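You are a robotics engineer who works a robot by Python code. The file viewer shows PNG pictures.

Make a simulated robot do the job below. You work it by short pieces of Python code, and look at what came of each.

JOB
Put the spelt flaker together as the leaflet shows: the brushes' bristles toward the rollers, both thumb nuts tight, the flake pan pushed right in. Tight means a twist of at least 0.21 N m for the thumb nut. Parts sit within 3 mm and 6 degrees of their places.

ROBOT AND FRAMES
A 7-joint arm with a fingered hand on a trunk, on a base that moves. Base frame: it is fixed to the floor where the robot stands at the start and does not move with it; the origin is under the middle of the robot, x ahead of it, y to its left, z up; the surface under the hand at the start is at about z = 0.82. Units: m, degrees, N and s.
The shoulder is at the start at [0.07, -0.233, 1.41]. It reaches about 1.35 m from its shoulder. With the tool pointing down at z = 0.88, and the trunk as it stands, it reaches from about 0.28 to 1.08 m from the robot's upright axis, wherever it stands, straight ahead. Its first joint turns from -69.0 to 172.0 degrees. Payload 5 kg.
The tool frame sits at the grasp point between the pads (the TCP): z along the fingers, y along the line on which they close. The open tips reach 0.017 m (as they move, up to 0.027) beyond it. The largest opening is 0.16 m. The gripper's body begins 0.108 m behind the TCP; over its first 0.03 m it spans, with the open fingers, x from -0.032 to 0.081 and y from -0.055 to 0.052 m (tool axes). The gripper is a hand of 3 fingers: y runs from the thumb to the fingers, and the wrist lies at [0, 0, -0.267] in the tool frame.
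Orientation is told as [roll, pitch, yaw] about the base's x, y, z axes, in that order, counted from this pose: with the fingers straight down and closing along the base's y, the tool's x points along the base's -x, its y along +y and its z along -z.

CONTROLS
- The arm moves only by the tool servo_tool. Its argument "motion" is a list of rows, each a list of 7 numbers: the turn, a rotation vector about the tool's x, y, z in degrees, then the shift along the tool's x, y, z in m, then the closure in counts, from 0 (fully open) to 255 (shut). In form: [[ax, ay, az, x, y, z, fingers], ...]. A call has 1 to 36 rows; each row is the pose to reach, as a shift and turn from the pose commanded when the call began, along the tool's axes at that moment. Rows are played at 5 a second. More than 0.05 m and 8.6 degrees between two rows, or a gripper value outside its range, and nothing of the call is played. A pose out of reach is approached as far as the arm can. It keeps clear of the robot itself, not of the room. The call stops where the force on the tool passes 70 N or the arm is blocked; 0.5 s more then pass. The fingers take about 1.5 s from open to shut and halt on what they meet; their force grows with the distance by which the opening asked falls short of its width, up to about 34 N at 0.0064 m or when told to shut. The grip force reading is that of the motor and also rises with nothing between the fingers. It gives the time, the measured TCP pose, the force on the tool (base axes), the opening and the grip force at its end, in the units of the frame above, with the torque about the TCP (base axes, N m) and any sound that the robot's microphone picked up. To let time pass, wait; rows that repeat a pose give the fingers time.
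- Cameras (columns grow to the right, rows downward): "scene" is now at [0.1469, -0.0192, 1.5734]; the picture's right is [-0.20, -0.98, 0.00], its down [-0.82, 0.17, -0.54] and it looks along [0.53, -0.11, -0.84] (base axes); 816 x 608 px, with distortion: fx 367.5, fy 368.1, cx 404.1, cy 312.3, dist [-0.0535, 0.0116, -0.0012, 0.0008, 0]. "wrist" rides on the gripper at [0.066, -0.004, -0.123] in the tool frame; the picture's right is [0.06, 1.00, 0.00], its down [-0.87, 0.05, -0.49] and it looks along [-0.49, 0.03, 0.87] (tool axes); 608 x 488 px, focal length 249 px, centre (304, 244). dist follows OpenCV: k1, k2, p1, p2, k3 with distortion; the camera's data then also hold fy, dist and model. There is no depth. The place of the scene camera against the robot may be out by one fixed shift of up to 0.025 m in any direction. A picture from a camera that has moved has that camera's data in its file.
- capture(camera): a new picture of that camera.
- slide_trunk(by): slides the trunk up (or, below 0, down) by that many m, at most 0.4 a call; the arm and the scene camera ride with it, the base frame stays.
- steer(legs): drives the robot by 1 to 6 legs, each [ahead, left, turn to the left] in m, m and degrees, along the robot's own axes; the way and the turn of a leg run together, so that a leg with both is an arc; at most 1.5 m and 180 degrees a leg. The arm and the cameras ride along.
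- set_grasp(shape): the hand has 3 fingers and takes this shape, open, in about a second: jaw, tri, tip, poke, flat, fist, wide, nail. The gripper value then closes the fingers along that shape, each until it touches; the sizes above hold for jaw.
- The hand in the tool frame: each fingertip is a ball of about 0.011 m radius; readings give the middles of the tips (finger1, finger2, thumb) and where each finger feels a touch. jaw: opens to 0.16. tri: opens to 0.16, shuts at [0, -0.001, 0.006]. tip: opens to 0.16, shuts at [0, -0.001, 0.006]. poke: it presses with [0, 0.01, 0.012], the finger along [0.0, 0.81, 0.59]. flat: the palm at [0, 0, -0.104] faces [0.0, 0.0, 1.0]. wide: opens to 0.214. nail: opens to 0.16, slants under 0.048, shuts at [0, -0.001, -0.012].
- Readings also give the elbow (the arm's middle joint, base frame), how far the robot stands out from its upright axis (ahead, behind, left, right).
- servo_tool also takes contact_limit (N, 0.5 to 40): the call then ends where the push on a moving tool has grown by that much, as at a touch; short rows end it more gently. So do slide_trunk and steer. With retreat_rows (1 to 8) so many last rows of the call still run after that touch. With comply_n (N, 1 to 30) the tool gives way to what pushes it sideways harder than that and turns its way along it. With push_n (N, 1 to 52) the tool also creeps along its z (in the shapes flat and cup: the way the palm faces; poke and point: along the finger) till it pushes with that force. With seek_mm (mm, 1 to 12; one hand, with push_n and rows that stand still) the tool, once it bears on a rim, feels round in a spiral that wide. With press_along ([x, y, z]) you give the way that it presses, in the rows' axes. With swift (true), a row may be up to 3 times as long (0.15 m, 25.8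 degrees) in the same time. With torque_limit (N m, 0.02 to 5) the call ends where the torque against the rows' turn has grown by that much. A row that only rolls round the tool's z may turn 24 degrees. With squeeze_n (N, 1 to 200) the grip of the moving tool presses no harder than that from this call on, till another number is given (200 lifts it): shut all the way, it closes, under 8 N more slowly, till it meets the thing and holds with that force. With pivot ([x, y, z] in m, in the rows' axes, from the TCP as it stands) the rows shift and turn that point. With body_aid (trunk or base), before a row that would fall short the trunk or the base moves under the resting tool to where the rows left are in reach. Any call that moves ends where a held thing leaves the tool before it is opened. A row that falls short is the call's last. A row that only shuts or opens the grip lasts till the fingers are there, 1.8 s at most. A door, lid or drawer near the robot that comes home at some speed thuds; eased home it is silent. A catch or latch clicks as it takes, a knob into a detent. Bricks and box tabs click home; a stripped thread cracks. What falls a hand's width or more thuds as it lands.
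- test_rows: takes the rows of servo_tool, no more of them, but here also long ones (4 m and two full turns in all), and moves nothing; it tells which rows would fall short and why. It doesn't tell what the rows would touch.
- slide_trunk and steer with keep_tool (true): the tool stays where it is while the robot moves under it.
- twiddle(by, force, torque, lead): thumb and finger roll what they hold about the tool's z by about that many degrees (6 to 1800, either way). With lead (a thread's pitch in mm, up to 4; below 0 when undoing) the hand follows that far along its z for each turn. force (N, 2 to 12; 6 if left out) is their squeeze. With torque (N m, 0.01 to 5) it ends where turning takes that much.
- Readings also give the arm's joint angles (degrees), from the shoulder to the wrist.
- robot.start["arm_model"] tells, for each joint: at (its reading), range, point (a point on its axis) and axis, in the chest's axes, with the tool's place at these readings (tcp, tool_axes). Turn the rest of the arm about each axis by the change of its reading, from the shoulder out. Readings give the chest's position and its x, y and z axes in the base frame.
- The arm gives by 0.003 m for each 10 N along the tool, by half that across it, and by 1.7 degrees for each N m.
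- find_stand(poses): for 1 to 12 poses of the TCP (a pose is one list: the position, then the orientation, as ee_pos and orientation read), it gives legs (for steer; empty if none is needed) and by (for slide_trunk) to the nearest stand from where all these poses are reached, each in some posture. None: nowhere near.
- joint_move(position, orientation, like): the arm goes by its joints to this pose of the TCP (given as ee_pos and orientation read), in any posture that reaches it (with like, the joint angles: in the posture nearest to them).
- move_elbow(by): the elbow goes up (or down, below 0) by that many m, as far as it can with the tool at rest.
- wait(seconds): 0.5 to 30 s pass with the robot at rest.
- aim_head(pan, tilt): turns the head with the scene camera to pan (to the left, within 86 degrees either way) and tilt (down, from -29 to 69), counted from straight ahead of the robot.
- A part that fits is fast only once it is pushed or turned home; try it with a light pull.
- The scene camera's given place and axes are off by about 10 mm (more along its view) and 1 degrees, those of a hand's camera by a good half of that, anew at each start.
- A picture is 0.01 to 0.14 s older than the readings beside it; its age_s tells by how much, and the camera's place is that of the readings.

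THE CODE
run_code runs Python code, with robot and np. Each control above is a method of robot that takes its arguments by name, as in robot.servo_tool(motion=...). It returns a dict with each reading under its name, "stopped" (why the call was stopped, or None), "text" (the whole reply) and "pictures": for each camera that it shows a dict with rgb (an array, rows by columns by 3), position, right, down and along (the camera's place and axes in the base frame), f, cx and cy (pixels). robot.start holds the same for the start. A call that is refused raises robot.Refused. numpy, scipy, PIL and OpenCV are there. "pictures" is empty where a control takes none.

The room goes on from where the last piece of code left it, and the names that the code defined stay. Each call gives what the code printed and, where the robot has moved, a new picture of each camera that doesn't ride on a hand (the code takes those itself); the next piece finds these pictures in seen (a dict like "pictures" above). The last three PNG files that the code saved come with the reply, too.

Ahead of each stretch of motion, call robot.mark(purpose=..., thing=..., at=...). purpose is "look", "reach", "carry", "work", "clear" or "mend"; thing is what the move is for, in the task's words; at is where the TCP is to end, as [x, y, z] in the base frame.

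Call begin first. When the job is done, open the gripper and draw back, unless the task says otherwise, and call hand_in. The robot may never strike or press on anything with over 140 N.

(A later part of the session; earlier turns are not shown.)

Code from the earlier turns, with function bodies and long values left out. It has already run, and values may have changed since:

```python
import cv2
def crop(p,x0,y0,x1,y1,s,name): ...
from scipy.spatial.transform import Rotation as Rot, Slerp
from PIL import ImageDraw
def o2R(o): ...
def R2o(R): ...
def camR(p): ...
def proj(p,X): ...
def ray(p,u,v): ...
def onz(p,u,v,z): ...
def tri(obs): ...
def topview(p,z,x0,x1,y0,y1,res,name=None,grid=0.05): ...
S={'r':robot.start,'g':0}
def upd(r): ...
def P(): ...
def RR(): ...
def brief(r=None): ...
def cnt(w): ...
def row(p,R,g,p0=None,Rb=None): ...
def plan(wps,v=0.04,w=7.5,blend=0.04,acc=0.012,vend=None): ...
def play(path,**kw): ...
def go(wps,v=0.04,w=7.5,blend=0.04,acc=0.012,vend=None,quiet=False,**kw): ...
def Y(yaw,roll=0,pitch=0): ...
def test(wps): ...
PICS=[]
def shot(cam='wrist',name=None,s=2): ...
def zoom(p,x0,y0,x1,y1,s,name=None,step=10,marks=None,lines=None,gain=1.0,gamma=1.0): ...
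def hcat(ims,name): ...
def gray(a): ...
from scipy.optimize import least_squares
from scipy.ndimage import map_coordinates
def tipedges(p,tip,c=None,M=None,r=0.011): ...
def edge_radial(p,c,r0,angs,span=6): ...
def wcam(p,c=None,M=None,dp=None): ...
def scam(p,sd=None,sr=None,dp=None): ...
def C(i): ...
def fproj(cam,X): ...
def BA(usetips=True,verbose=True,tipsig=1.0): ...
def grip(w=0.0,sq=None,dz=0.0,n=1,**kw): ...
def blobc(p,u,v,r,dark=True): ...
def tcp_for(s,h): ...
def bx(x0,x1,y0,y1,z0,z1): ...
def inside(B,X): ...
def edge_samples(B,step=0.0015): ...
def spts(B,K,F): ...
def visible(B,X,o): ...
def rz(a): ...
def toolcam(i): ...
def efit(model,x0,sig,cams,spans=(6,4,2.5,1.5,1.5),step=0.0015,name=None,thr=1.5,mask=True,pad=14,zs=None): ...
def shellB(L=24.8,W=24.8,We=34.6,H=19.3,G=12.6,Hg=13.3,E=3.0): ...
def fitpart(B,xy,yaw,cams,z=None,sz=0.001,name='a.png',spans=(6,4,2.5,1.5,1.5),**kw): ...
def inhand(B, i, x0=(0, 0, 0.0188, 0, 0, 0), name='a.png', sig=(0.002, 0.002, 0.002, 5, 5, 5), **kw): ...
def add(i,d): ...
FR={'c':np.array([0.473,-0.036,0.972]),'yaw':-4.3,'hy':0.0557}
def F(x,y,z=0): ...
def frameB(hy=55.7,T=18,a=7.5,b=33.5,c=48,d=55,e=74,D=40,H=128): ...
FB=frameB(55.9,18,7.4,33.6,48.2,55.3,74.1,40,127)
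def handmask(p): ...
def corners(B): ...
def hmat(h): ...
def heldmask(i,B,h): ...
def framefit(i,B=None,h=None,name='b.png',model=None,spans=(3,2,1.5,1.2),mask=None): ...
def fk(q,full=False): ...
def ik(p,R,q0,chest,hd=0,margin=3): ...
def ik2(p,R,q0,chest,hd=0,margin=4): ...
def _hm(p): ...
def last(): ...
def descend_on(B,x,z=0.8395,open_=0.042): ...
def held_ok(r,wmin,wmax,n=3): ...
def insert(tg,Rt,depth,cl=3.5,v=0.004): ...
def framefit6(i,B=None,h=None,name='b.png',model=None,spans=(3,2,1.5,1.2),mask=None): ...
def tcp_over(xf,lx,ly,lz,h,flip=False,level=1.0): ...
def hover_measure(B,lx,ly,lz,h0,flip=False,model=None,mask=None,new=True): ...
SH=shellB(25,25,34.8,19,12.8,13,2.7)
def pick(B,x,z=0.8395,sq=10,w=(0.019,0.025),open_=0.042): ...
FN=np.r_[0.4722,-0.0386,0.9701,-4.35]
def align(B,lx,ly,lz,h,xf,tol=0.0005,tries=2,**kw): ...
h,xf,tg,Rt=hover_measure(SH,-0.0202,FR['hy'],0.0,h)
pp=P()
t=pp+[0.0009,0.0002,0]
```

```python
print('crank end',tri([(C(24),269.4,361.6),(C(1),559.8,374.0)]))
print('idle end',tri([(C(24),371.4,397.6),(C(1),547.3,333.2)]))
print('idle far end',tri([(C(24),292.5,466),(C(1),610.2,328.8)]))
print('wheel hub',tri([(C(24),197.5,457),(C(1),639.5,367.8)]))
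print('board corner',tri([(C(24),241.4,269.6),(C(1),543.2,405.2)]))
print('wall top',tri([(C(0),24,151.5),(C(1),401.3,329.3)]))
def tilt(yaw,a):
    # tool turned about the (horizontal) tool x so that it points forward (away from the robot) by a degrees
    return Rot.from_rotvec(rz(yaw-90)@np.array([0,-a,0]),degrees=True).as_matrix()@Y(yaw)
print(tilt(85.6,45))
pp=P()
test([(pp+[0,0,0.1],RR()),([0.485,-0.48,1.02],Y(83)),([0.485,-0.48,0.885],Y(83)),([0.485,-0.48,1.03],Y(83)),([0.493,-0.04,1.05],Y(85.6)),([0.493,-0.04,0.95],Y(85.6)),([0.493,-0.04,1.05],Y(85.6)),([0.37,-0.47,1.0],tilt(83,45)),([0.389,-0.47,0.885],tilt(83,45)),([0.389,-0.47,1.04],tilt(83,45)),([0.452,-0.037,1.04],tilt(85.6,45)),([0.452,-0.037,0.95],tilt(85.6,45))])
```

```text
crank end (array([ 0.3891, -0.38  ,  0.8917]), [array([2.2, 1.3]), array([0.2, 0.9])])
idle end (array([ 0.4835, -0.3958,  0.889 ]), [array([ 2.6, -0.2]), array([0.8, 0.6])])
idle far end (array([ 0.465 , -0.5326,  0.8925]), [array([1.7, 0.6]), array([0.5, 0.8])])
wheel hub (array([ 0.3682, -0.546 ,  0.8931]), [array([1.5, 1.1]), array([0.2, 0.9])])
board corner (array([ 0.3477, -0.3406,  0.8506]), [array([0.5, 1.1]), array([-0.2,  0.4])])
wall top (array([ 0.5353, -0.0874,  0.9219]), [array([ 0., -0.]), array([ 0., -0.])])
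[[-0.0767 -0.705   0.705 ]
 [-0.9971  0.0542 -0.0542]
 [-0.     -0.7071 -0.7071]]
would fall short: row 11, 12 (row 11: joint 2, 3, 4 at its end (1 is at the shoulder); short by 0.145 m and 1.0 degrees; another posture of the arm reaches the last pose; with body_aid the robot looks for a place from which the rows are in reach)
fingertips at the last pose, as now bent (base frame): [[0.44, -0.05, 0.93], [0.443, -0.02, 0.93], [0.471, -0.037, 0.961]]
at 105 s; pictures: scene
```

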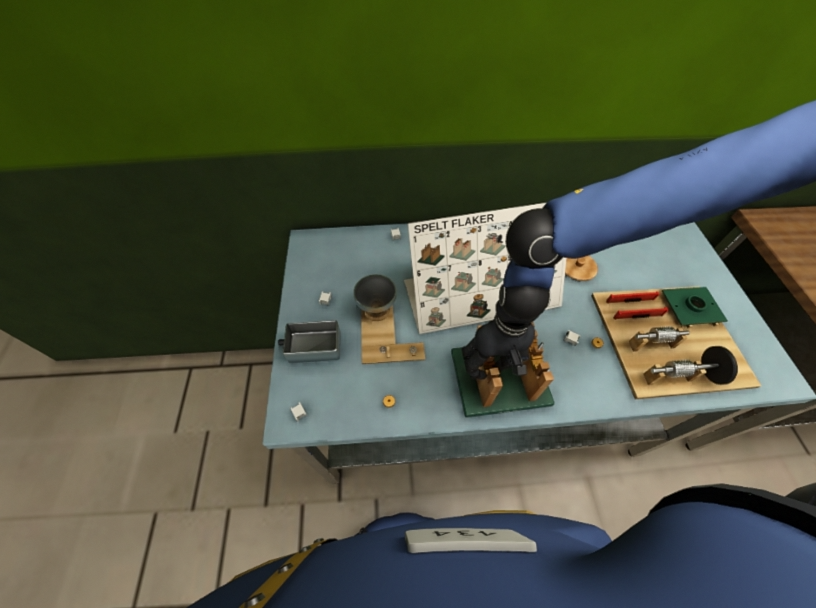

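```python
def onx(cam,u,v,xv):
    d=ray(cam,u,v);o=cam['position'];return o+d*(xv-o[0])/d[0]
tc=toolcam(14)
for nm,u,v,xs in[('thumb distal',212,238,(0.011,0.014)),('thumb knuckle',103,274,(0.014,0.018)),('finger distal',378,210,(0.025,0.028)),('finger knuckle',459,254,(0.027,0.031))]:
    print(nm,[onx(tc,u,v,a) for a in xs])
r=S['r'];ch=np.array(r['chest position']);print(ch)
def track(poses,chest,q,hd=0):
    out=[]
    for (a,Ra),(b,Rb) in zip(poses[:-1],poses[1:]):
        worst=0
        for t in np.linspace(0,1,5)[1:]:
            R_=Ra@Rot.from_rotvec(Rot.from_matrix(Ra.T@Rb).as_rotvec()*t).as_matrix()
            q,e=ik(np.array(a)*(1-t)+np.array(b)*t,R_,q,chest,hd,margin=4); worst=max(worst,e)
        out.append((round(worst),q.round().astype(int).tolist()))
    return out
seq=[([0.493,-0.04,1.05],Y(85.6)),([0.37,-0.46,1.0],tilt(83,45)),([0.38,-0.45,0.89],tilt(83,45)),([0.38,-0.45,1.02],tilt(83,45)),([0.452,-0.037,1.03],tilt(85.6,45)),([0.452,-0.037,0.95],tilt(85.6,45))]
for d in[(-0.15,0,0),(-0.2,0,0),(0,0.2,0),(-0.1,0.1,0)]:
    q,_=ik(*seq[0],[93,55,-124,135,-65,-21,-20],ch+d)
    print(d); [print('   ',o) for o in track(seq,ch+d,q)]
```

```text
thumb distal [array([ 0.011 , -0.0349, -0.0183]), array([ 0.014 , -0.0329, -0.0238])]
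thumb knuckle [array([ 0.014 , -0.0593, -0.0515]), array([ 0.018 , -0.0546, -0.0566])]
finger distal [array([ 0.025 ,  0.0406, -0.0088]), array([ 0.028 ,  0.0378, -0.0169])]
finger knuckle [array([ 0.027 ,  0.0552, -0.0503]), array([ 0.031 ,  0.0497, -0.0573])]
[0.0068 0.2903 1.5321]
(-0.15, 0, 0)
    (0, [95, 109, -133, 113, -9, -16, -97])
    (0, [83, 93, -143, 105, 15, -17, -91])
    (0, [86, 107, -125, 115, -8, -17, -93])
    (0, [81, 69, -127, 136, -5, -66, -70])
    (0, [73, 64, -132, 130, 21, -64, -88])
(-0.2, 0, 0)
    (0, [94, 103, -132, 110, -8, -17, -92])
    (0, [85, 89, -143, 102, 13, -17, -87])
    (0, [91, 103, -127, 112, -10, -18, -91])
    (0, [86, 65, -126, 132, -17, -62, -57])
    (0, [79, 61, -132, 126, 5, -62, -73])
(0, 0.2, 0)
    (0, [108, 126, -127, 94, -28, 7, -115])
    (0, [118, 125, -143, 87, -21, 8, -120])
    (0, [108, 127, -124, 97, -30, 6, -115])
    (0, [94, 110, -143, 138, 3, -38, -105])
    (0, [74, 93, -143, 130, 30, -37, -107])
(-0.1, 0.1, 0)
    (0, [102, 117, -132, 105, -17, -4, -104])
    (0, [84, 98, -143, 97, 14, -5, -92])
    (0, [82, 111, -121, 107, -7, -5, -96])
    (0, [79, 85, -129, 137, 8, -54, -90])
    (0, [71, 78, -133, 130, 26, -52, -98])
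at 105 s; pictures: none, as the robot has not moved
```

```python
robot.mark(purpose="clear",thing="bearing shell",at=[0.457,0.019,1.05])
grip(0.042)
pp=P()
go([(pp+[0,0,0.095],RR(),None),([0.47,-0.06,1.07],Y(10),None)],v=0.04,acc=0.01,blend=0.05,quiet=True)
shot('wrist','a.png')
robot.mark(purpose="reach",thing="plain roller",at=[0.474,-0.464,0.895])
go([([0.475,-0.40,1.05],Y(75),cnt(0.075)),([0.474,-0.464,1.0],Y(82.5),None),([0.474,-0.464,0.965],Y(82.5),None)],v=0.045,w=8,acc=0.012,vend=0.008,blend=0.06)
shot('wrist','b.png')
```

```text
{'time_s': 105.8, 'ee_pos': [0.457, 0.0189, 0.948], 'orientation': [0.1, -0.3, -4.6], 'ft_force': [0.4, 0.7, 0.3], 'moment': [-0.03, -0.02, 0.02], 'opening': 0.0408, 'grip_force': 0.3, 'stopped': None}
    mean force: [-0.1, 0.16, 0.03]
    fingertips: [[0.0151, 0.0315, 0.0066], [-0.0157, 0.0304, 0.0057], [-0.0002, -0.0331, 0.0045]]
    joint angles: [87.7, 52.3, -124.4, 132.7, -62.7, -25.3, 79.3]
    joints allow a turn about the tool's z of: [90.0, -250.0]
pic 34
{'time_s': 111.9, 'ee_pos': [0.4761, -0.4641, 0.9632], 'orientation': [-0.1, -0.3, 82.6], 'ft_force': [-0.3, 0.4, 0.4], 'moment': [-0.01, 0.01, 0.02], 'opening': 0.0741, 'grip_force': 0.1, 'stopped': None}
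    fingertips: [[0.015, 0.0456, 0.0065], [-0.0151, 0.0469, 0.005], [-0.0003, -0.0488, 0.0045]]
    joint angles: [94.1, 91.2, -119.7, 100.8, -64.6, -4.8, -74.4]
    joints allow a turn about the tool's z of: [240.0, -90.0]
pic 35
at 112 s; pictures: scene, a.png, b.png
```

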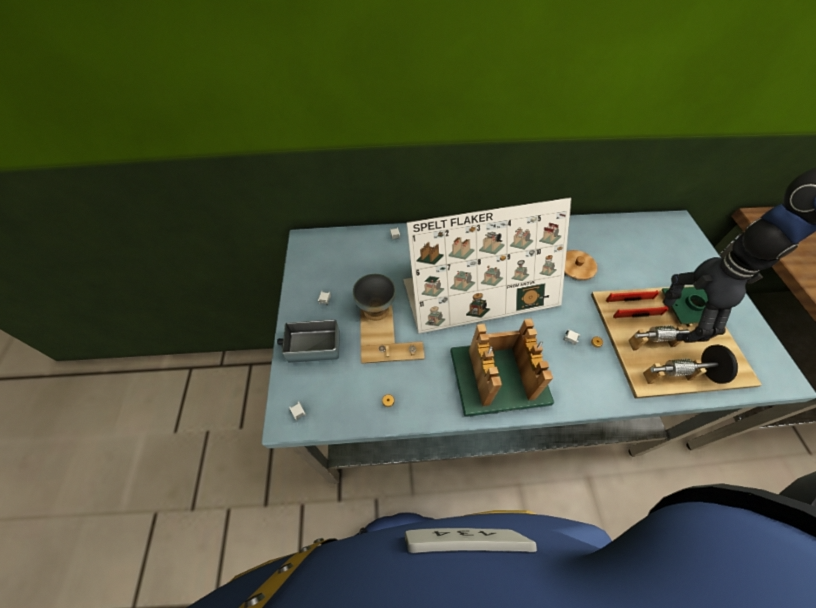

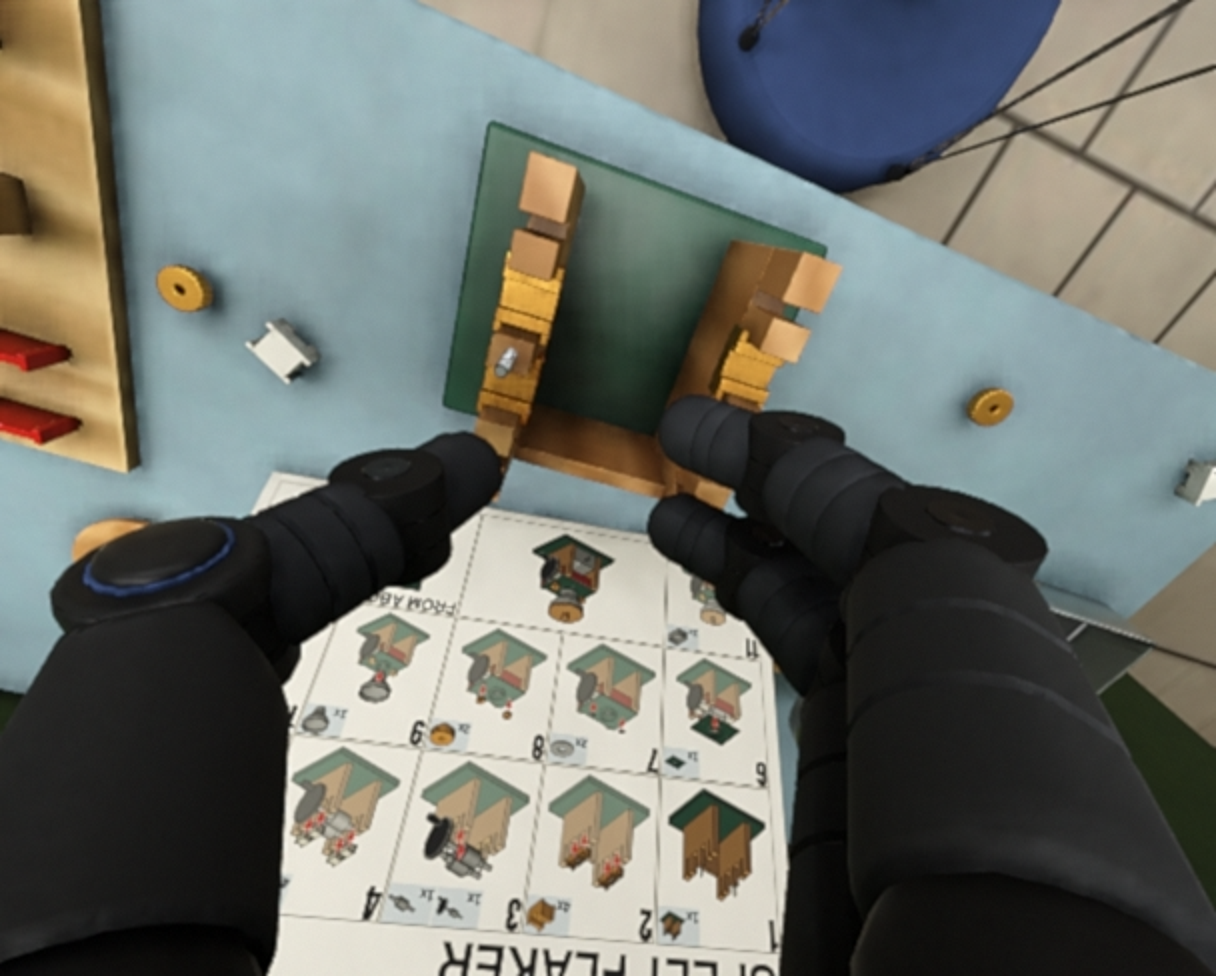

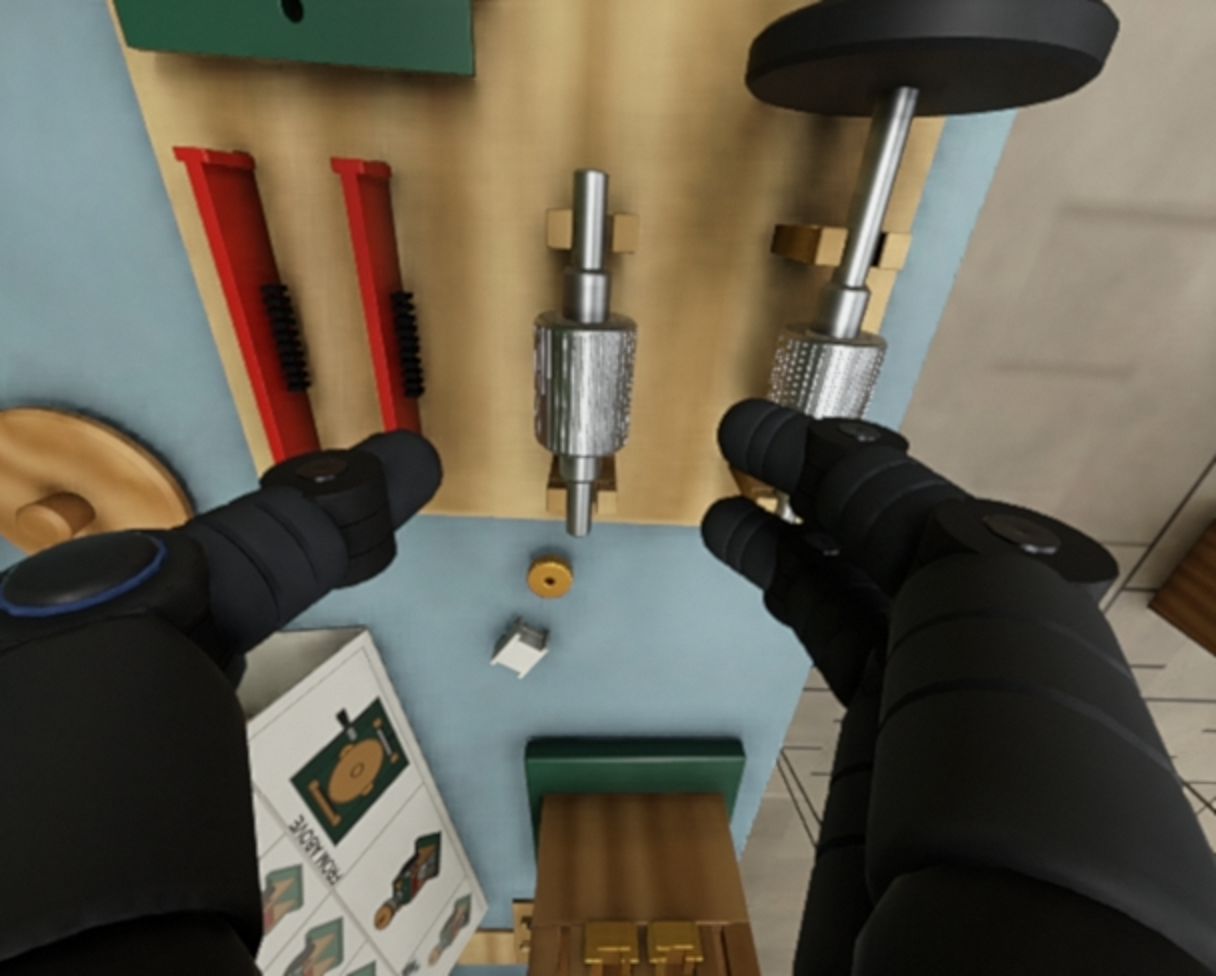

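```python
hcat([zoom(PICS[35],255,75,330,300,5,gamma=0.85),zoom(PICS[35],360,0,570,270,4.2,gamma=0.7)],'a.png')
zoom(PICS[35],70,0,250,250,4.5,'b.png',gamma=0.8)
```

```text
at 112 s; pictures: a.png, b.png
```

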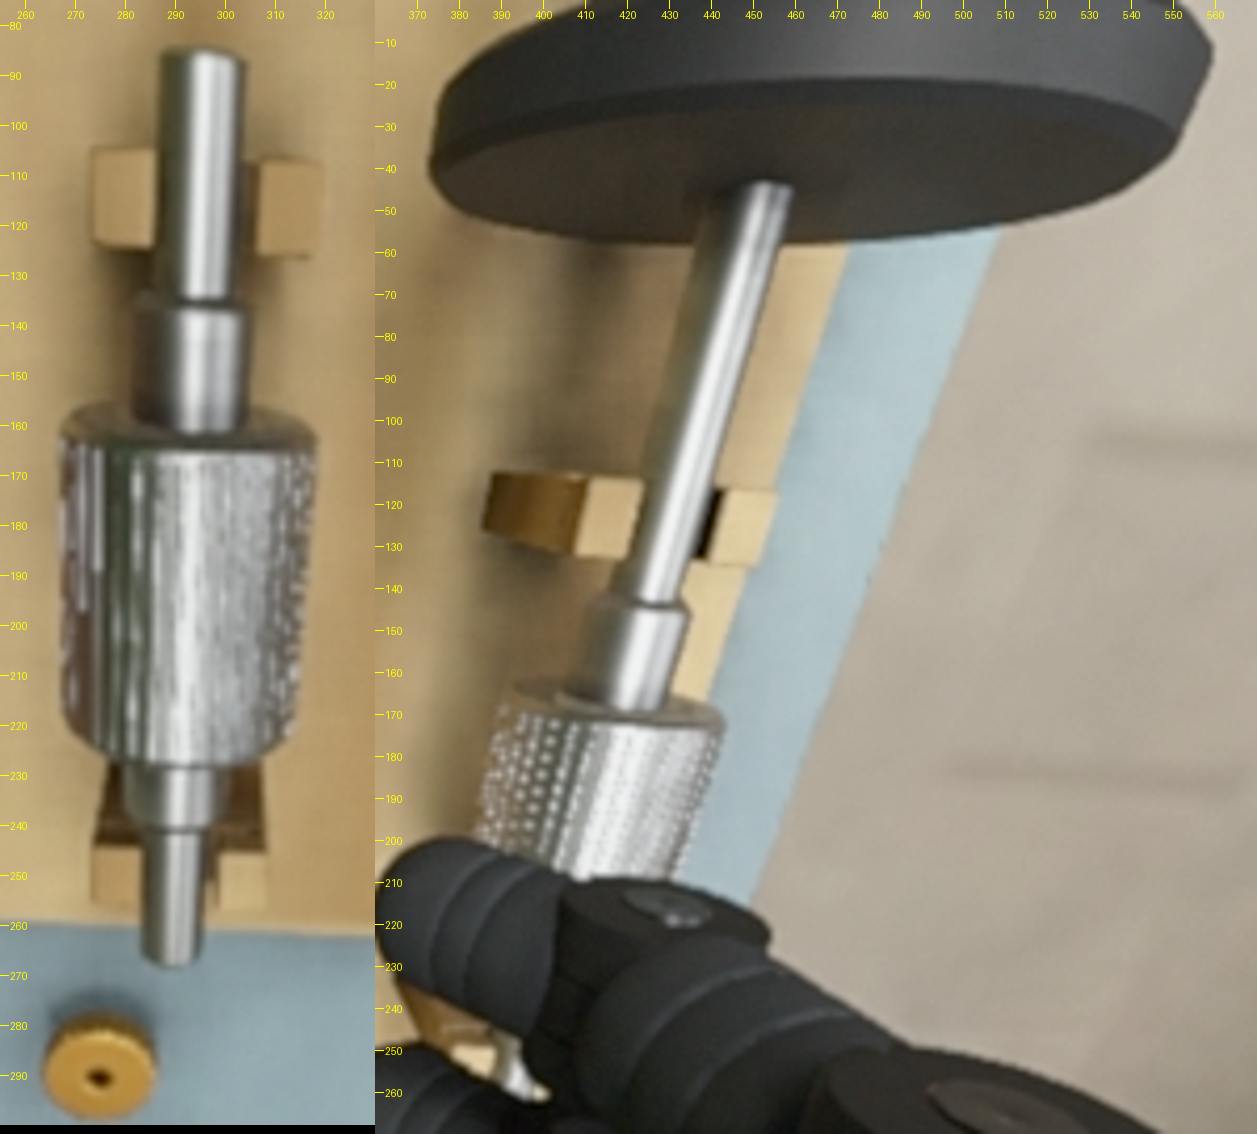

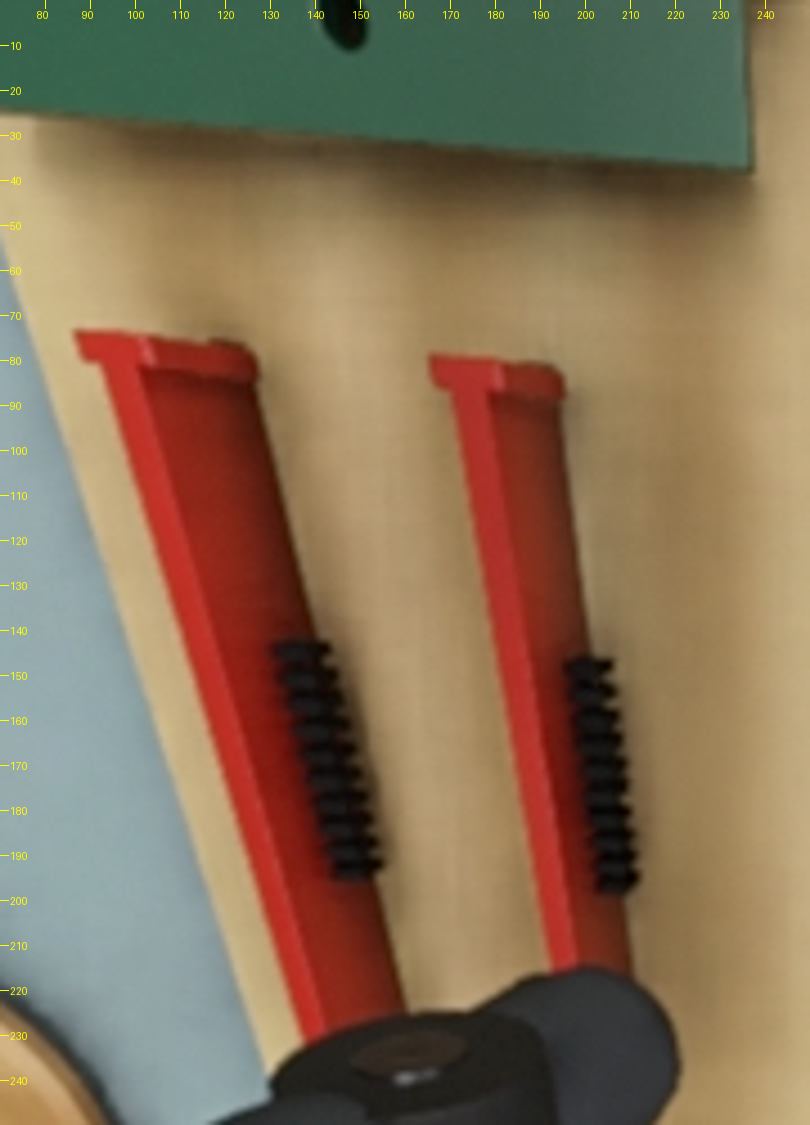

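```python
def c_inside(Sg,X):
    r=np.hypot(X[...,0],X[...,1]); z=X[...,2]; m=np.zeros(r.shape,bool)
    for s0,s1,r0,r1 in Sg:
        m|=(z>s0+1e-5)&(z<s1-1e-5)&(r<r0+(r1-r0)*(z-s0)/(s1-s0)-6e-5)
    return m
def c_pts(Sg,K,Fr,A):
    s=Sg[K]; z=s[:,0]+Fr*(s[:,1]-s[:,0]); r=s[:,2]+Fr*(s[:,3]-s[:,2]); return np.c_[r*np.cos(A),r*np.sin(A),z]
def c_samples(Sg,o,step):
    K=[];Fr=[];A=[];D=[]; ao=np.arctan2(o[1],o[0]); ro=np.hypot(o[0],o[1])
    for k,(s0,s1,r0,r1) in enumerate(Sg):
        sl=(r1-r0)/(s1-s0); ca=(r0+sl*(o[2]-s0))/max(ro,1e-6)
        if abs(ca)<1:
            n=max(1,int(np.hypot(s1-s0,r1-r0)/step))
            for sg in(-1,1):
                a=ao+sg*np.arccos(ca); d=np.array([sl*np.cos(a),sl*np.sin(a),1]); d/=np.linalg.norm(d)
                for f in(np.arange(n)+.5)/n: K.append(k);Fr.append(f);A.append(a);D.append(d)
        for f,r_ in((0,r0),(1,r1)):
            n=max(8,int(2*np.pi*r_/step))
            for a in np.arange(n)*2*np.pi/n: K.append(k);Fr.append(f);A.append(a);D.append([-np.sin(a),np.cos(a),0])
    K,Fr,A,D=map(np.array,(K,Fr,A,D)); X=c_pts(Sg,K,Fr,A); d=o-X; d/=np.linalg.norm(d,axis=1)[:,None]
    tt=np.r_[np.arange(0.0003,0.01,0.0005),np.arange(0.01,0.2,0.002)]
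    vis=~c_inside(Sg,X[:,None]+tt[None,:,None]*d[:,None]).any(1)
    return K[vis],Fr[vis],A[vis],D[vis]
def search(c,im,m,Xw,Dw,sp,thr):
    uv=proj(c,Xw); dv=proj(c,Xw+1e-4*Dw)-uv; ln=np.linalg.norm(dv,axis=1)+1e-12; n=np.c_[-dv[:,1],dv[:,0]]/ln[:,None]
    H,W=m.shape; ok=(uv[:,0]>3)&(uv[:,0]<W-3)&(uv[:,1]>3)&(uv[:,1]<H-3)&(ln>0.25*np.median(ln))&((Xw-c['position'])@c['along']>0.02)
    idx=np.where(ok)[0]; idx=idx[~m[uv[idx,1].astype(int),uv[idx,0].astype(int)]]
    s=np.arange(-sp-0.25,sp+0.3,0.25); pr=0
    for tt in(-0.7,0,0.7):
        q=uv[idx,None]+s[None,:,None]*n[idx,None]+tt*(dv[idx]/ln[idx,None])[:,None]
        pr=pr+np.stack([map_coordinates(ch,[q[...,1]-.5,q[...,0]-.5],order=1,mode='nearest') for ch in im])/3
    g=np.linalg.norm(np.gradient(pr,axis=2),axis=0)*4/1.73
    g=cv2.GaussianBlur(g.astype(np.float32),(5,1),1.0)
    gw=g*np.exp(-0.5*(s/sp/0.9)**2); pk=np.zeros_like(g,bool); pk[:,1:-1]=(g[:,1:-1]>=g[:,2:])&(g[:,1:-1]>=g[:,:-2])
    j=np.argmax(gw*pk,1); a=np.arange(len(idx)); good=pk[a,j]&(g[a,j]>thr)
    jj=np.clip(j,1,len(s)-2); den=g[a,jj-1]-2*g[a,jj]+g[a,jj+1]; off=s[jj]+0.25*np.clip(0.5*(g[a,jj-1]-g[a,jj+1])/np.where(abs(den)<1e-6,1,den),-1,1)
    return idx[good],(uv[idx]+off[:,None]*n[idx])[good],n[idx][good],np.sqrt(np.minimum(g[a,j],12)/12)[good],idx
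def cfit(model,x0,sig,cams,spans=(5,3,2,1.5,1.2),step=0.002,name=None,thr=1.5,pad=14,gamma=0.8):
    x=np.array(x0,float); x0=x.copy(); sig=np.array(sig,float); fr=sig>0
    ims=[np.stack([cv2.GaussianBlur(np.sqrt(c['rgb'][...,k].astype(np.float32))*16,(0,0),0.7) for k in range(3)]) for c in cams]
    ms=[(c['onlymask'] if 'onlymask' in c else handmask(c)) if 'dist' not in c else np.zeros(c['rgb'].shape[:2],bool) for c in cams]
    for sp in spans:
        Sg,t,R=model(x); T=[];SM=[]
        for c,im,m in zip(cams,ims,ms):
            K,Fr,A,D=c_samples(Sg,R.T@(c['position']-t),step); SM.append((K,Fr,A))
            T.append(search(c,im,m,c_pts(Sg,K,Fr,A)@R.T+t,D@R.T,sp,thr))
        def res(z):
            y=x0.copy(); y[fr]=x0[fr]+z*sig[fr]; Sg,t,R=model(y)
            return np.concatenate([((proj(c,(c_pts(Sg,*sm)@R.T+t)[i])-q)*n).sum(1)*w/0.5 for c,sm,(i,q,n,w,_) in zip(cams,SM,T) if len(i)]+[z])
        sol=least_squares(res,(x[fr]-x0[fr])/sig[fr],loss='cauchy',f_scale=max(1,sp/2)); x[fr]=x0[fr]+sol.x*sig[fr]
    print('cfit',x,'n',[(len(t_[0]),len(t_[4])) for t_ in T],'med',np.median(abs(sol.fun[:-fr.sum()]*0.5)).round(2))
    if name:
        Sg,t,R=model(x); out=[]
        for c,t_,sm in zip(cams,T,SM):
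            uv=proj(c,(c_pts(Sg,*sm)@R.T+t)[t_[4]]); lo=np.floor(uv.min(0)-pad).astype(int); hi=np.ceil(uv.max(0)+pad).astype(int)
            s=min(12,1500/len(cams)/(hi-lo)[0],1000/(hi-lo)[1]); im=zoom(c,lo[0],lo[1],hi[0],hi[1],s,step=20,gamma=gamma); d=ImageDraw.Draw(im)
            for u,v in (uv-lo)*s: d.ellipse([u-1,v-1,u+1,v+1],fill=(255,0,255))
            out.append(im)
        hcat(out,name)
    return x
def rollS(La=68,Lc=42,Ld=25,ra=5.9,rc=8.5,rd=19.5,wheel=None):
    Sg=[[-La if wheel is None else -wheel[0],-Lc,ra,ra],[-Lc,-Ld,rc,rc],[-Ld,Ld,rd,rd],[Ld,Lc,rc,rc],[Lc,La,ra,ra]]
    if wheel is not None: Sg.append([-wheel[0]-wheel[1],-wheel[0],wheel[2],wheel[2]])
    return np.array(Sg)*0.001
def axR(yaw,el=0): return rz(yaw)@Rot.from_euler('x',-90+el,degrees=True).as_matrix()   # local z -> +y turned by yaw
print(onz(C(35),295,86,0.891),onz(C(35),289,266,0.891))
xi=cfit(lambda x:(rollS(*x[4:]),x[:3],axR(x[3])),[0.4755,-0.463,0.891,-7.5,68,42,25,5.9,8.5,19.5],[.003,.003,.003,2,2,2,2,.5,.5,1],[C(35),C(24)],name='a.png')
```

```text
[ 0.4685 -0.5395  0.891 ] [ 0.4858 -0.4     0.891 ]
cfit [ 0.4755 -0.4627  0.8901 -8.4596 65.1111 43.3268 24.7988  4.8174  7.2551
 21.7328] n [(127, 272), (127, 253)] med 0.23
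at 112 s; pictures: a.png
```

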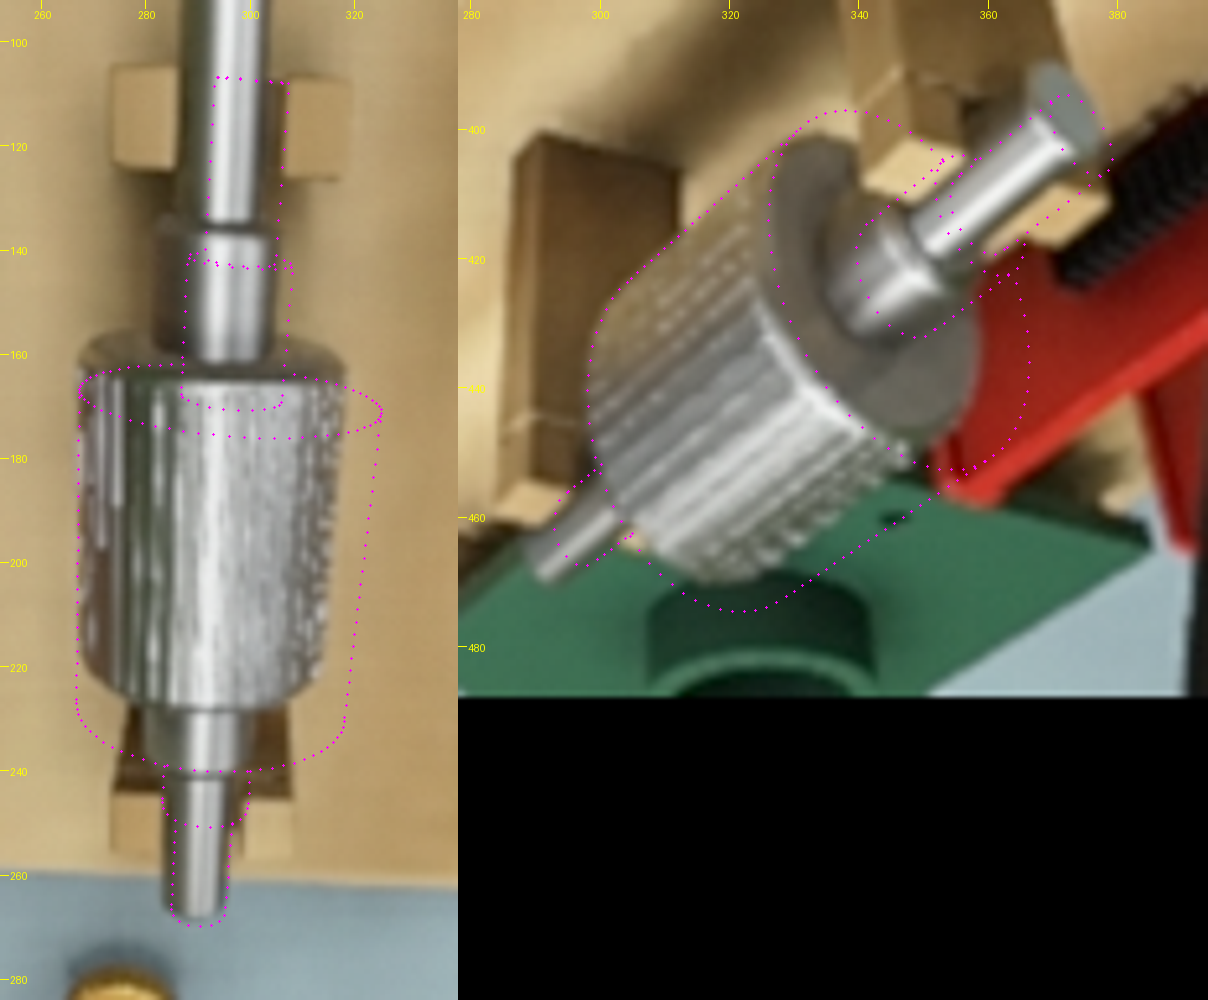

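```python
a,ea=tri([(C(35),295.3,86.3),(C(24),292.5,466)]); b,eb=tri([(C(35),289,265.5),(C(24),371.4,397.6)]); print(a,ea,b,eb,np.linalg.norm(a-b))
m_=(a+b)/2
xi=cfit(lambda x:(rollS(*x[4:]),x[:3],axR(x[3])),[*m_,-7.1,71,42,25,5.9,8.5,19.5],[.003,.003,.003,2,2,2,2,.5,.5,1],[C(35),C(24)],name='a.png',spans=(3,2,1.5,1.2))
```

```text
[ 0.4671 -0.5398  0.8895] [array([ 1.8, -1. ]), array([ 1.2, -0. ])] [ 0.4849 -0.3991  0.8876] [array([ 1.2, -0.9]), array([1.7, 0.5])] 0.14185106020668864
cfit [ 0.4768 -0.4695  0.8873 -7.2615 70.4724 42.2112 24.0015  6.1308  8.7254
 19.0843] n [(200, 274), (148, 274)] med 0.28
at 112 s; pictures: a.png
```

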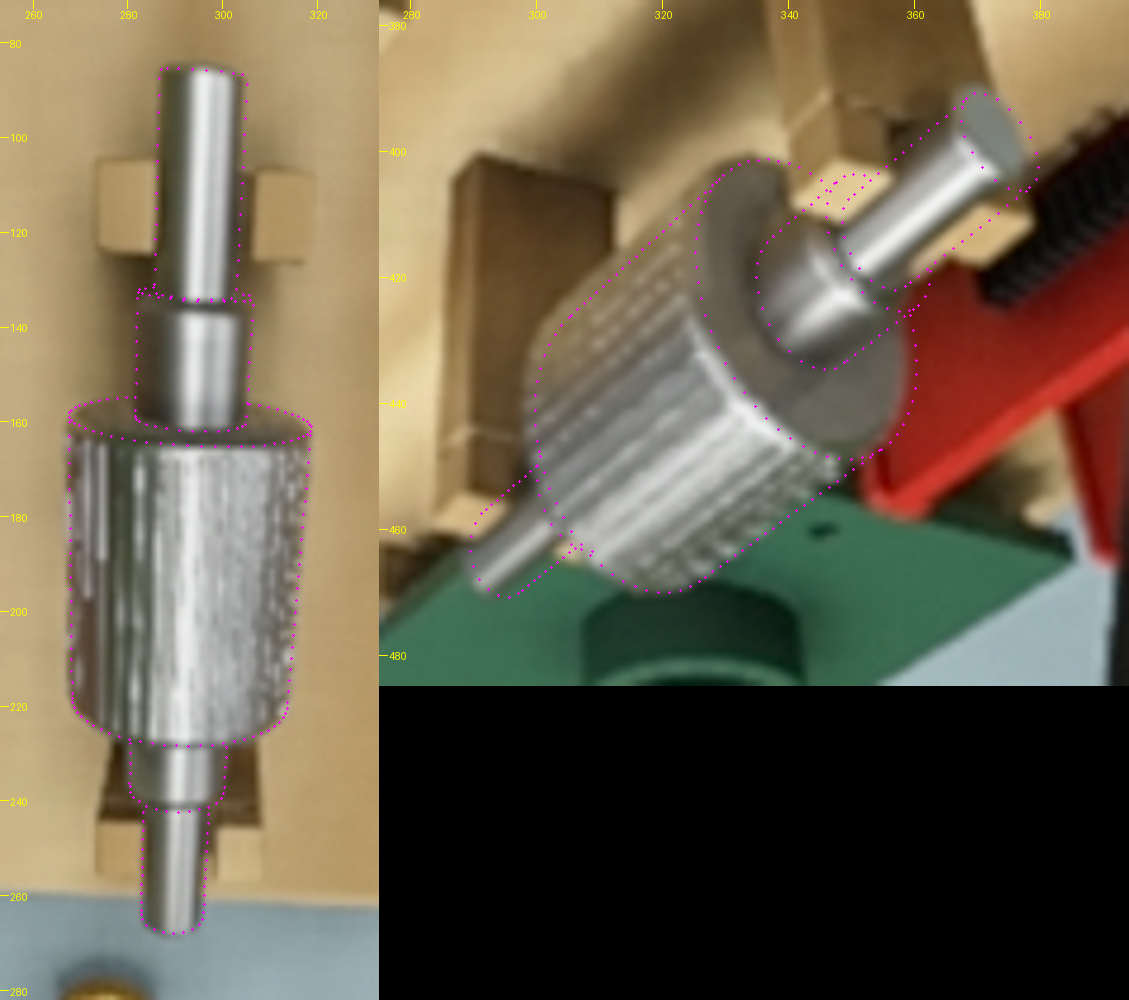

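```python
RI=rollS(70.4,42.2,24,6,8.5,19)
print(onz(C(35),449.5,46,0.8875),onz(C(35),421,141,0.8875))
xc=cfit(lambda x:(rollS(70.4,42.2,24,6,8.5,19,x[4:]),x[:3],axR(x[3])),[0.3805,-0.456,0.8875,-7.3,97,12,48],[.003,.003,.001,1,3,2,3],[dict(C(35),onlymask=np.pad(np.zeros((195,608),bool),((0,293),(0,0)),constant_values=True)),dict(C(24),onlymask=np.zeros((488,608),bool))],name='b.png',spans=(6,4,3,2,1.5,1.2))
Rg=Y(90+xi[3]); tg=xi[:3]+Rg@np.array([0,0.001,0]); tg[2]=0.8912
go([(tg+[0,0,0.03],Rg,cnt(0.062)),(tg,Rg,None)],v=0.016,acc=0.006,blend=0.02)
shot('wrist')
xi2=cfit(lambda x:(RI,x[:3],axR(x[3])),xi[:4],[.003,.003,.002,1],[C(last())],name='a.png'); print(RR().T@(xi2[:3]-P()))
```

```text
[ 0.3713 -0.5542  0.8875] [ 0.38   -0.4999  0.8875]
cfit [ 0.3811 -0.4572  0.8862 -6.9328 97.8804 11.6243 46.8092] n [(214, 362), (194, 374)] med 0.29
{'time_s': 113.8, 'ee_pos': [0.4759, -0.4681, 0.8911], 'orientation': [0.1, 0.1, 82.8], 'ft_force': [0.0, 0.4, -0.3], 'moment': [0.0, -0.03, 0.03], 'opening': 0.0624, 'grip_force': 0.1, 'stopped': None}
    fingertips: [[0.0148, 0.0422, 0.0056], [-0.0151, 0.0405, 0.0068], [-0.0003, -0.0423, 0.0055]]
    joint angles: [87.1, 86.8, -122.7, 96.4, -54.6, -4.4, -74.5]
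    joints allow a turn about the tool's z of: [240.0, -90.0]
pic 36
cfit [ 0.477  -0.4694  0.8877 -7.1615] n [(207, 273)] med 0.32
[ 0.0012 -0.0013  0.0034]
at 114 s; pictures: scene, b.png, a.png
```

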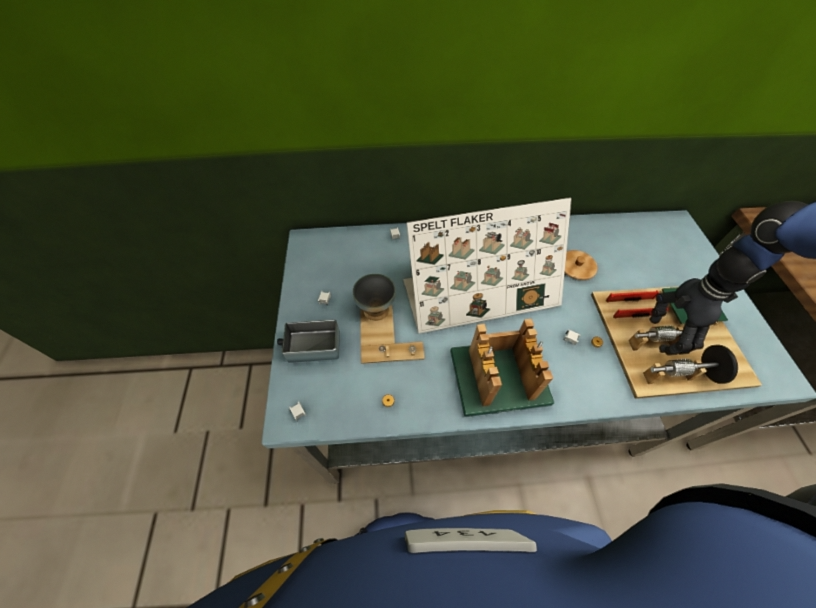

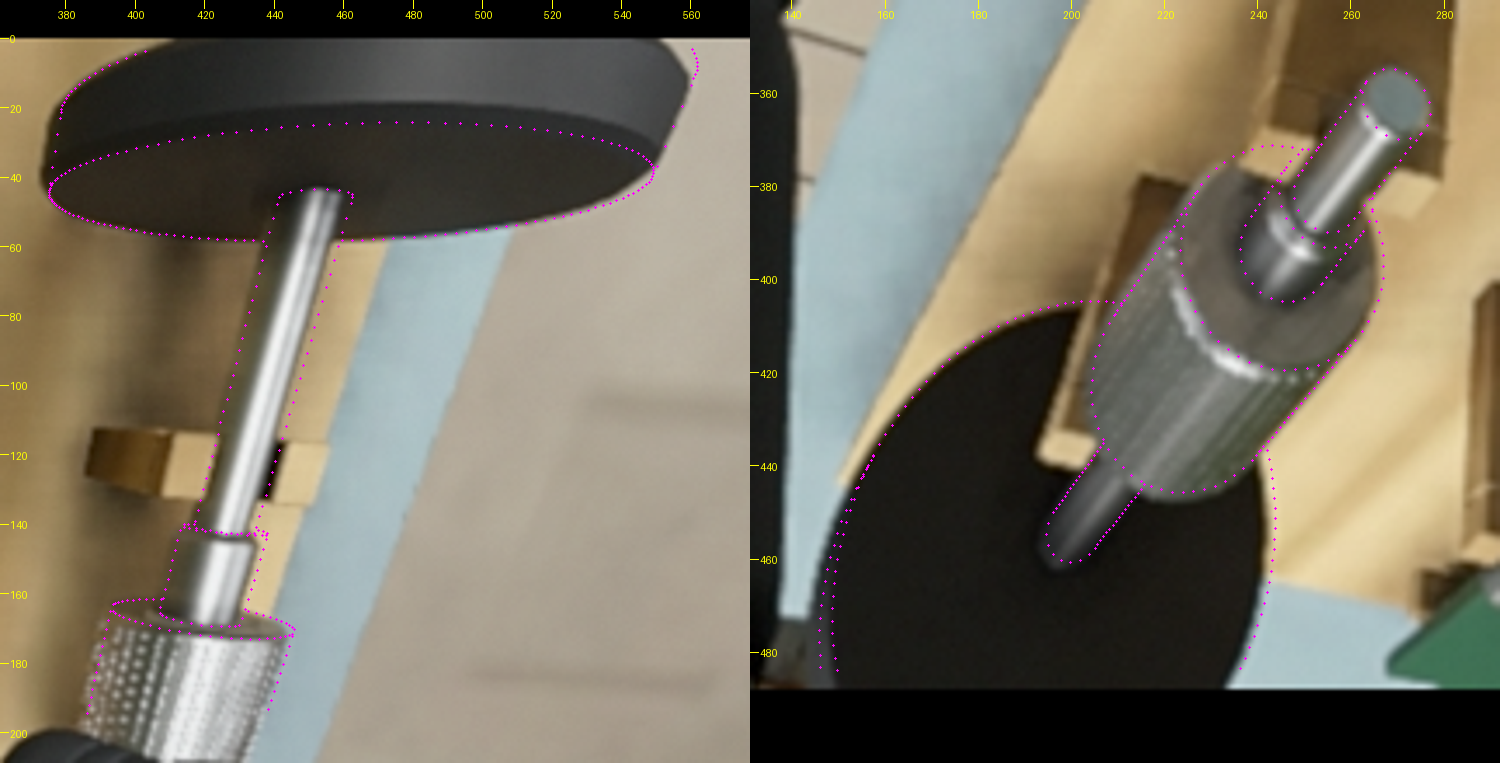

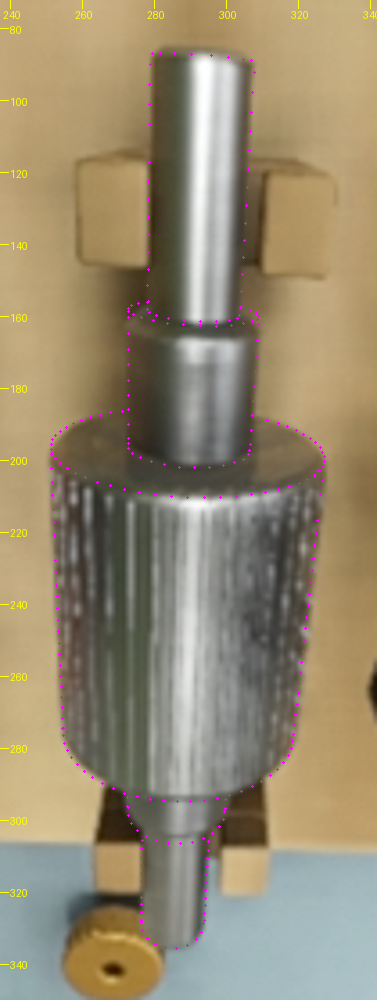

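```python
r=grip(0,25,n=2)
if held_ok(r,0.030,0.040):
    robot.mark(purpose="carry",thing="plain roller",at=[0.4926,-0.04,0.953])
    pp=P(); go([(pp+[0,0,0.03],None,None)],v=0.012,acc=0.004)
    shot('wrist')
    RT=np.array([[0,0,-1.],[0,1,0],[1,0,0]])   # local z -> tool -x
    def rollhand(Sg,i,x0,name='a.png',**kw):
        return cfit(lambda x:(Sg,x[:3],Rot.from_rotvec([0,x[3],x[4]],degrees=True).as_matrix()@RT),x0,[.002,.002,.002,3,3],[dict(toolcam(i),**kw)],name=name)
    hr=rollhand(RI,last(),[0.0012,-0.001,0.0034,0,0])
```

```text
{'time_s': 116.1, 'ee_pos': [0.4744, -0.469, 0.8902], 'orientation': [0.1, 0.1, 82.8], 'ft_force': [-0.2, 0.0, -1.8], 'moment': [0.02, 0.01, 0.01], 'opening': 0.0346, 'grip_force': 24.8, 'stopped': None}
    mean force: [0.0, -0.06, -0.11]
    fingertips: [[0.015, 0.0269, 0.0056], [-0.0151, 0.0271, 0.0063], [-0.0001, -0.0277, 0.0036]]
    touch: [[0.0145, 0.0189, 0.0064], [-0.015, 0.0191, 0.0068], [0.0002, -0.0184, 0.0044]]
    joint angles: [87.0, 86.9, -122.7, 96.4, -54.5, -4.4, -74.6]
    joints allow a turn about the tool's z of: [240.0, -90.0]
{'time_s': 117.6, 'ee_pos': [0.4748, -0.4688, 0.9225], 'orientation': [0.1, 0.1, 82.8], 'ft_force': [0.3, 0.8, -5.4], 'moment': [-0.02, -0.02, 0.02], 'opening': 0.0346, 'grip_force': 24.5, 'stopped': None}
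    fingertips: [[0.015, 0.0269, 0.0056], [-0.0151, 0.0271, 0.0063], [-0.0001, -0.0277, 0.0036]]
    touch: [[0.0158, 0.0189, 0.006], [-0.0153, 0.0192, 0.0051], [0.0006, -0.0192, 0.0039]]
    joint angles: [88.7, 89.0, -119.9, 98.3, -59.1, -4.8, -74.8]
    joints allow a turn about the tool's z of: [240.0, -90.0]
pic 37
cfit [ 0.0011 -0.0008  0.0036 -0.2961 -0.0221] n [(176, 231)] med 0.36
at 118 s; pictures: scene, a.png
```

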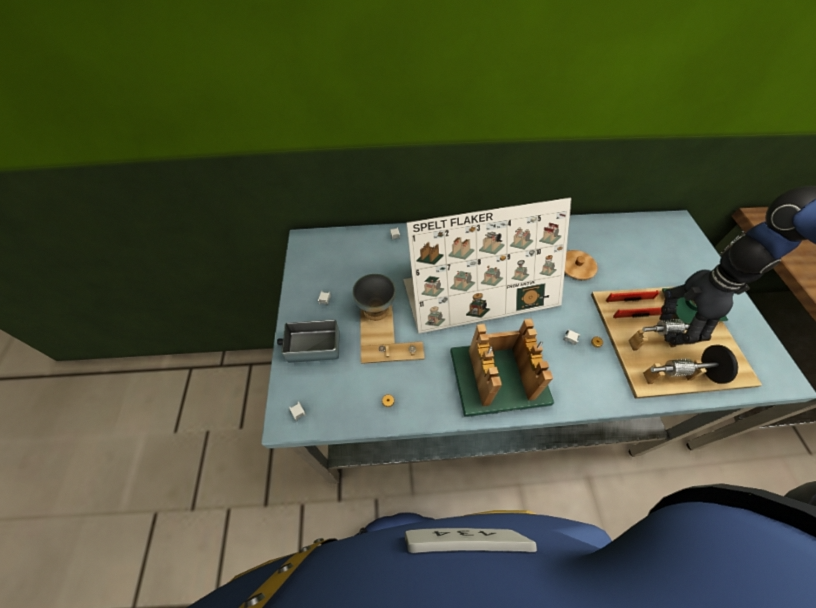

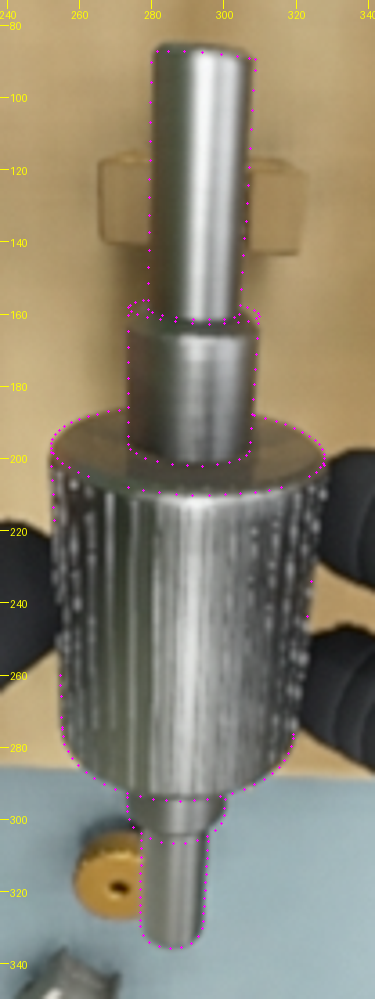

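```python
def roll_over(xf,lx,ly,lz,hr,a=0):
    Rf=rz(xf[3]) if len(xf)==4 else Rot.from_rotvec([xf[4],xf[5],0],degrees=True).as_matrix()@rz(xf[3])
    Rt=tilt(xf[3]+90,a)@Rot.from_rotvec([0,hr[3],hr[4]],degrees=True).as_matrix().T
    return xf[:3]+Rf@np.array([lx,ly,lz])-Rt@hr[:3],Rt
def rollmask(i,Sg,hr):
    m=np.zeros((488,608),np.uint8); R=Rot.from_rotvec([0,hr[3],hr[4]],degrees=True).as_matrix()@RT; a=np.linspace(0,2*np.pi,24)
    for s0,s1,r0,r1 in Sg:
        X=np.vstack([np.c_[r0*np.cos(a),r0*np.sin(a),a*0+s0],np.c_[r1*np.cos(a),r1*np.sin(a),a*0+s1]])@R.T+hr[:3]
        cv2.fillConvexPoly(m,cv2.convexHull(np.clip(proj(toolcam(i),X),-2000,2000).astype(np.int32)),1)
    return cv2.dilate(m,np.ones((7,7),np.uint8))>0
FBS=np.concatenate([FB]+[SH+np.array([sx*0.0205,sy*0.0559,-0.040]) for sx in(-1,1) for sy in(-1,1)])
tg,Rt=roll_over(FN,0.0205,0,0.014,hr)
pp=P()
wps=[([pp[0],pp[1]+0.02,1.0],None,None),([0.485,-0.30,1.05],Rt,None),([tg[0],tg[1],1.05],Rt,None),(tg,Rt,None)]
go(wps,v=0.036,acc=0.007,vend=0.004,blend=0.05)
shot('wrist','c.png'); i=last()
hr=rollhand(RI,i,hr); xf=framefit6(i,model=FBS,mask=rollmask(i,RI,hr))
tg,Rt=roll_over(xf,0.0205,0,0.014,hr); print((tg-P())*1000,R2o(Rt))
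```

```text
{'time_s': 122.4, 'ee_pos': [0.4911, -0.0399, 0.9864], 'orientation': [0.0, 0.4, 85.6], 'ft_force': [-0.4, 0.5, -5.0], 'moment': [0.03, 0.0, 0.01], 'opening': 0.0342, 'grip_force': 25.6, 'stopped': None}
    fingertips: [[0.015, 0.0269, 0.0056], [-0.0151, 0.0271, 0.0063], [-0.0001, -0.0277, 0.0036]]
    touch: [[0.015, 0.0186, 0.0057], [-0.0153, 0.0191, 0.0064], [-0.0003, -0.0186, 0.0032]]
    joint angles: [85.7, 61.3, -113.6, 130.8, -70.6, -19.7, -19.0]
    joints allow a turn about the tool's z of: [190.0, -150.0]
pic 38
cfit [ 0.001  -0.0008  0.004  -0.3125 -0.2632] n [(155, 216)] med 0.33
fit [ 0.4735 -0.0378  0.9705 -4.5448  0.3316  0.2831] n [(503, 589)] med 0.31
[2.1972 1.4151 1.9707] [-0.0007  0.3124 85.192 ]
at 122 s; pictures: scene, c.png, a.png, b.png
```

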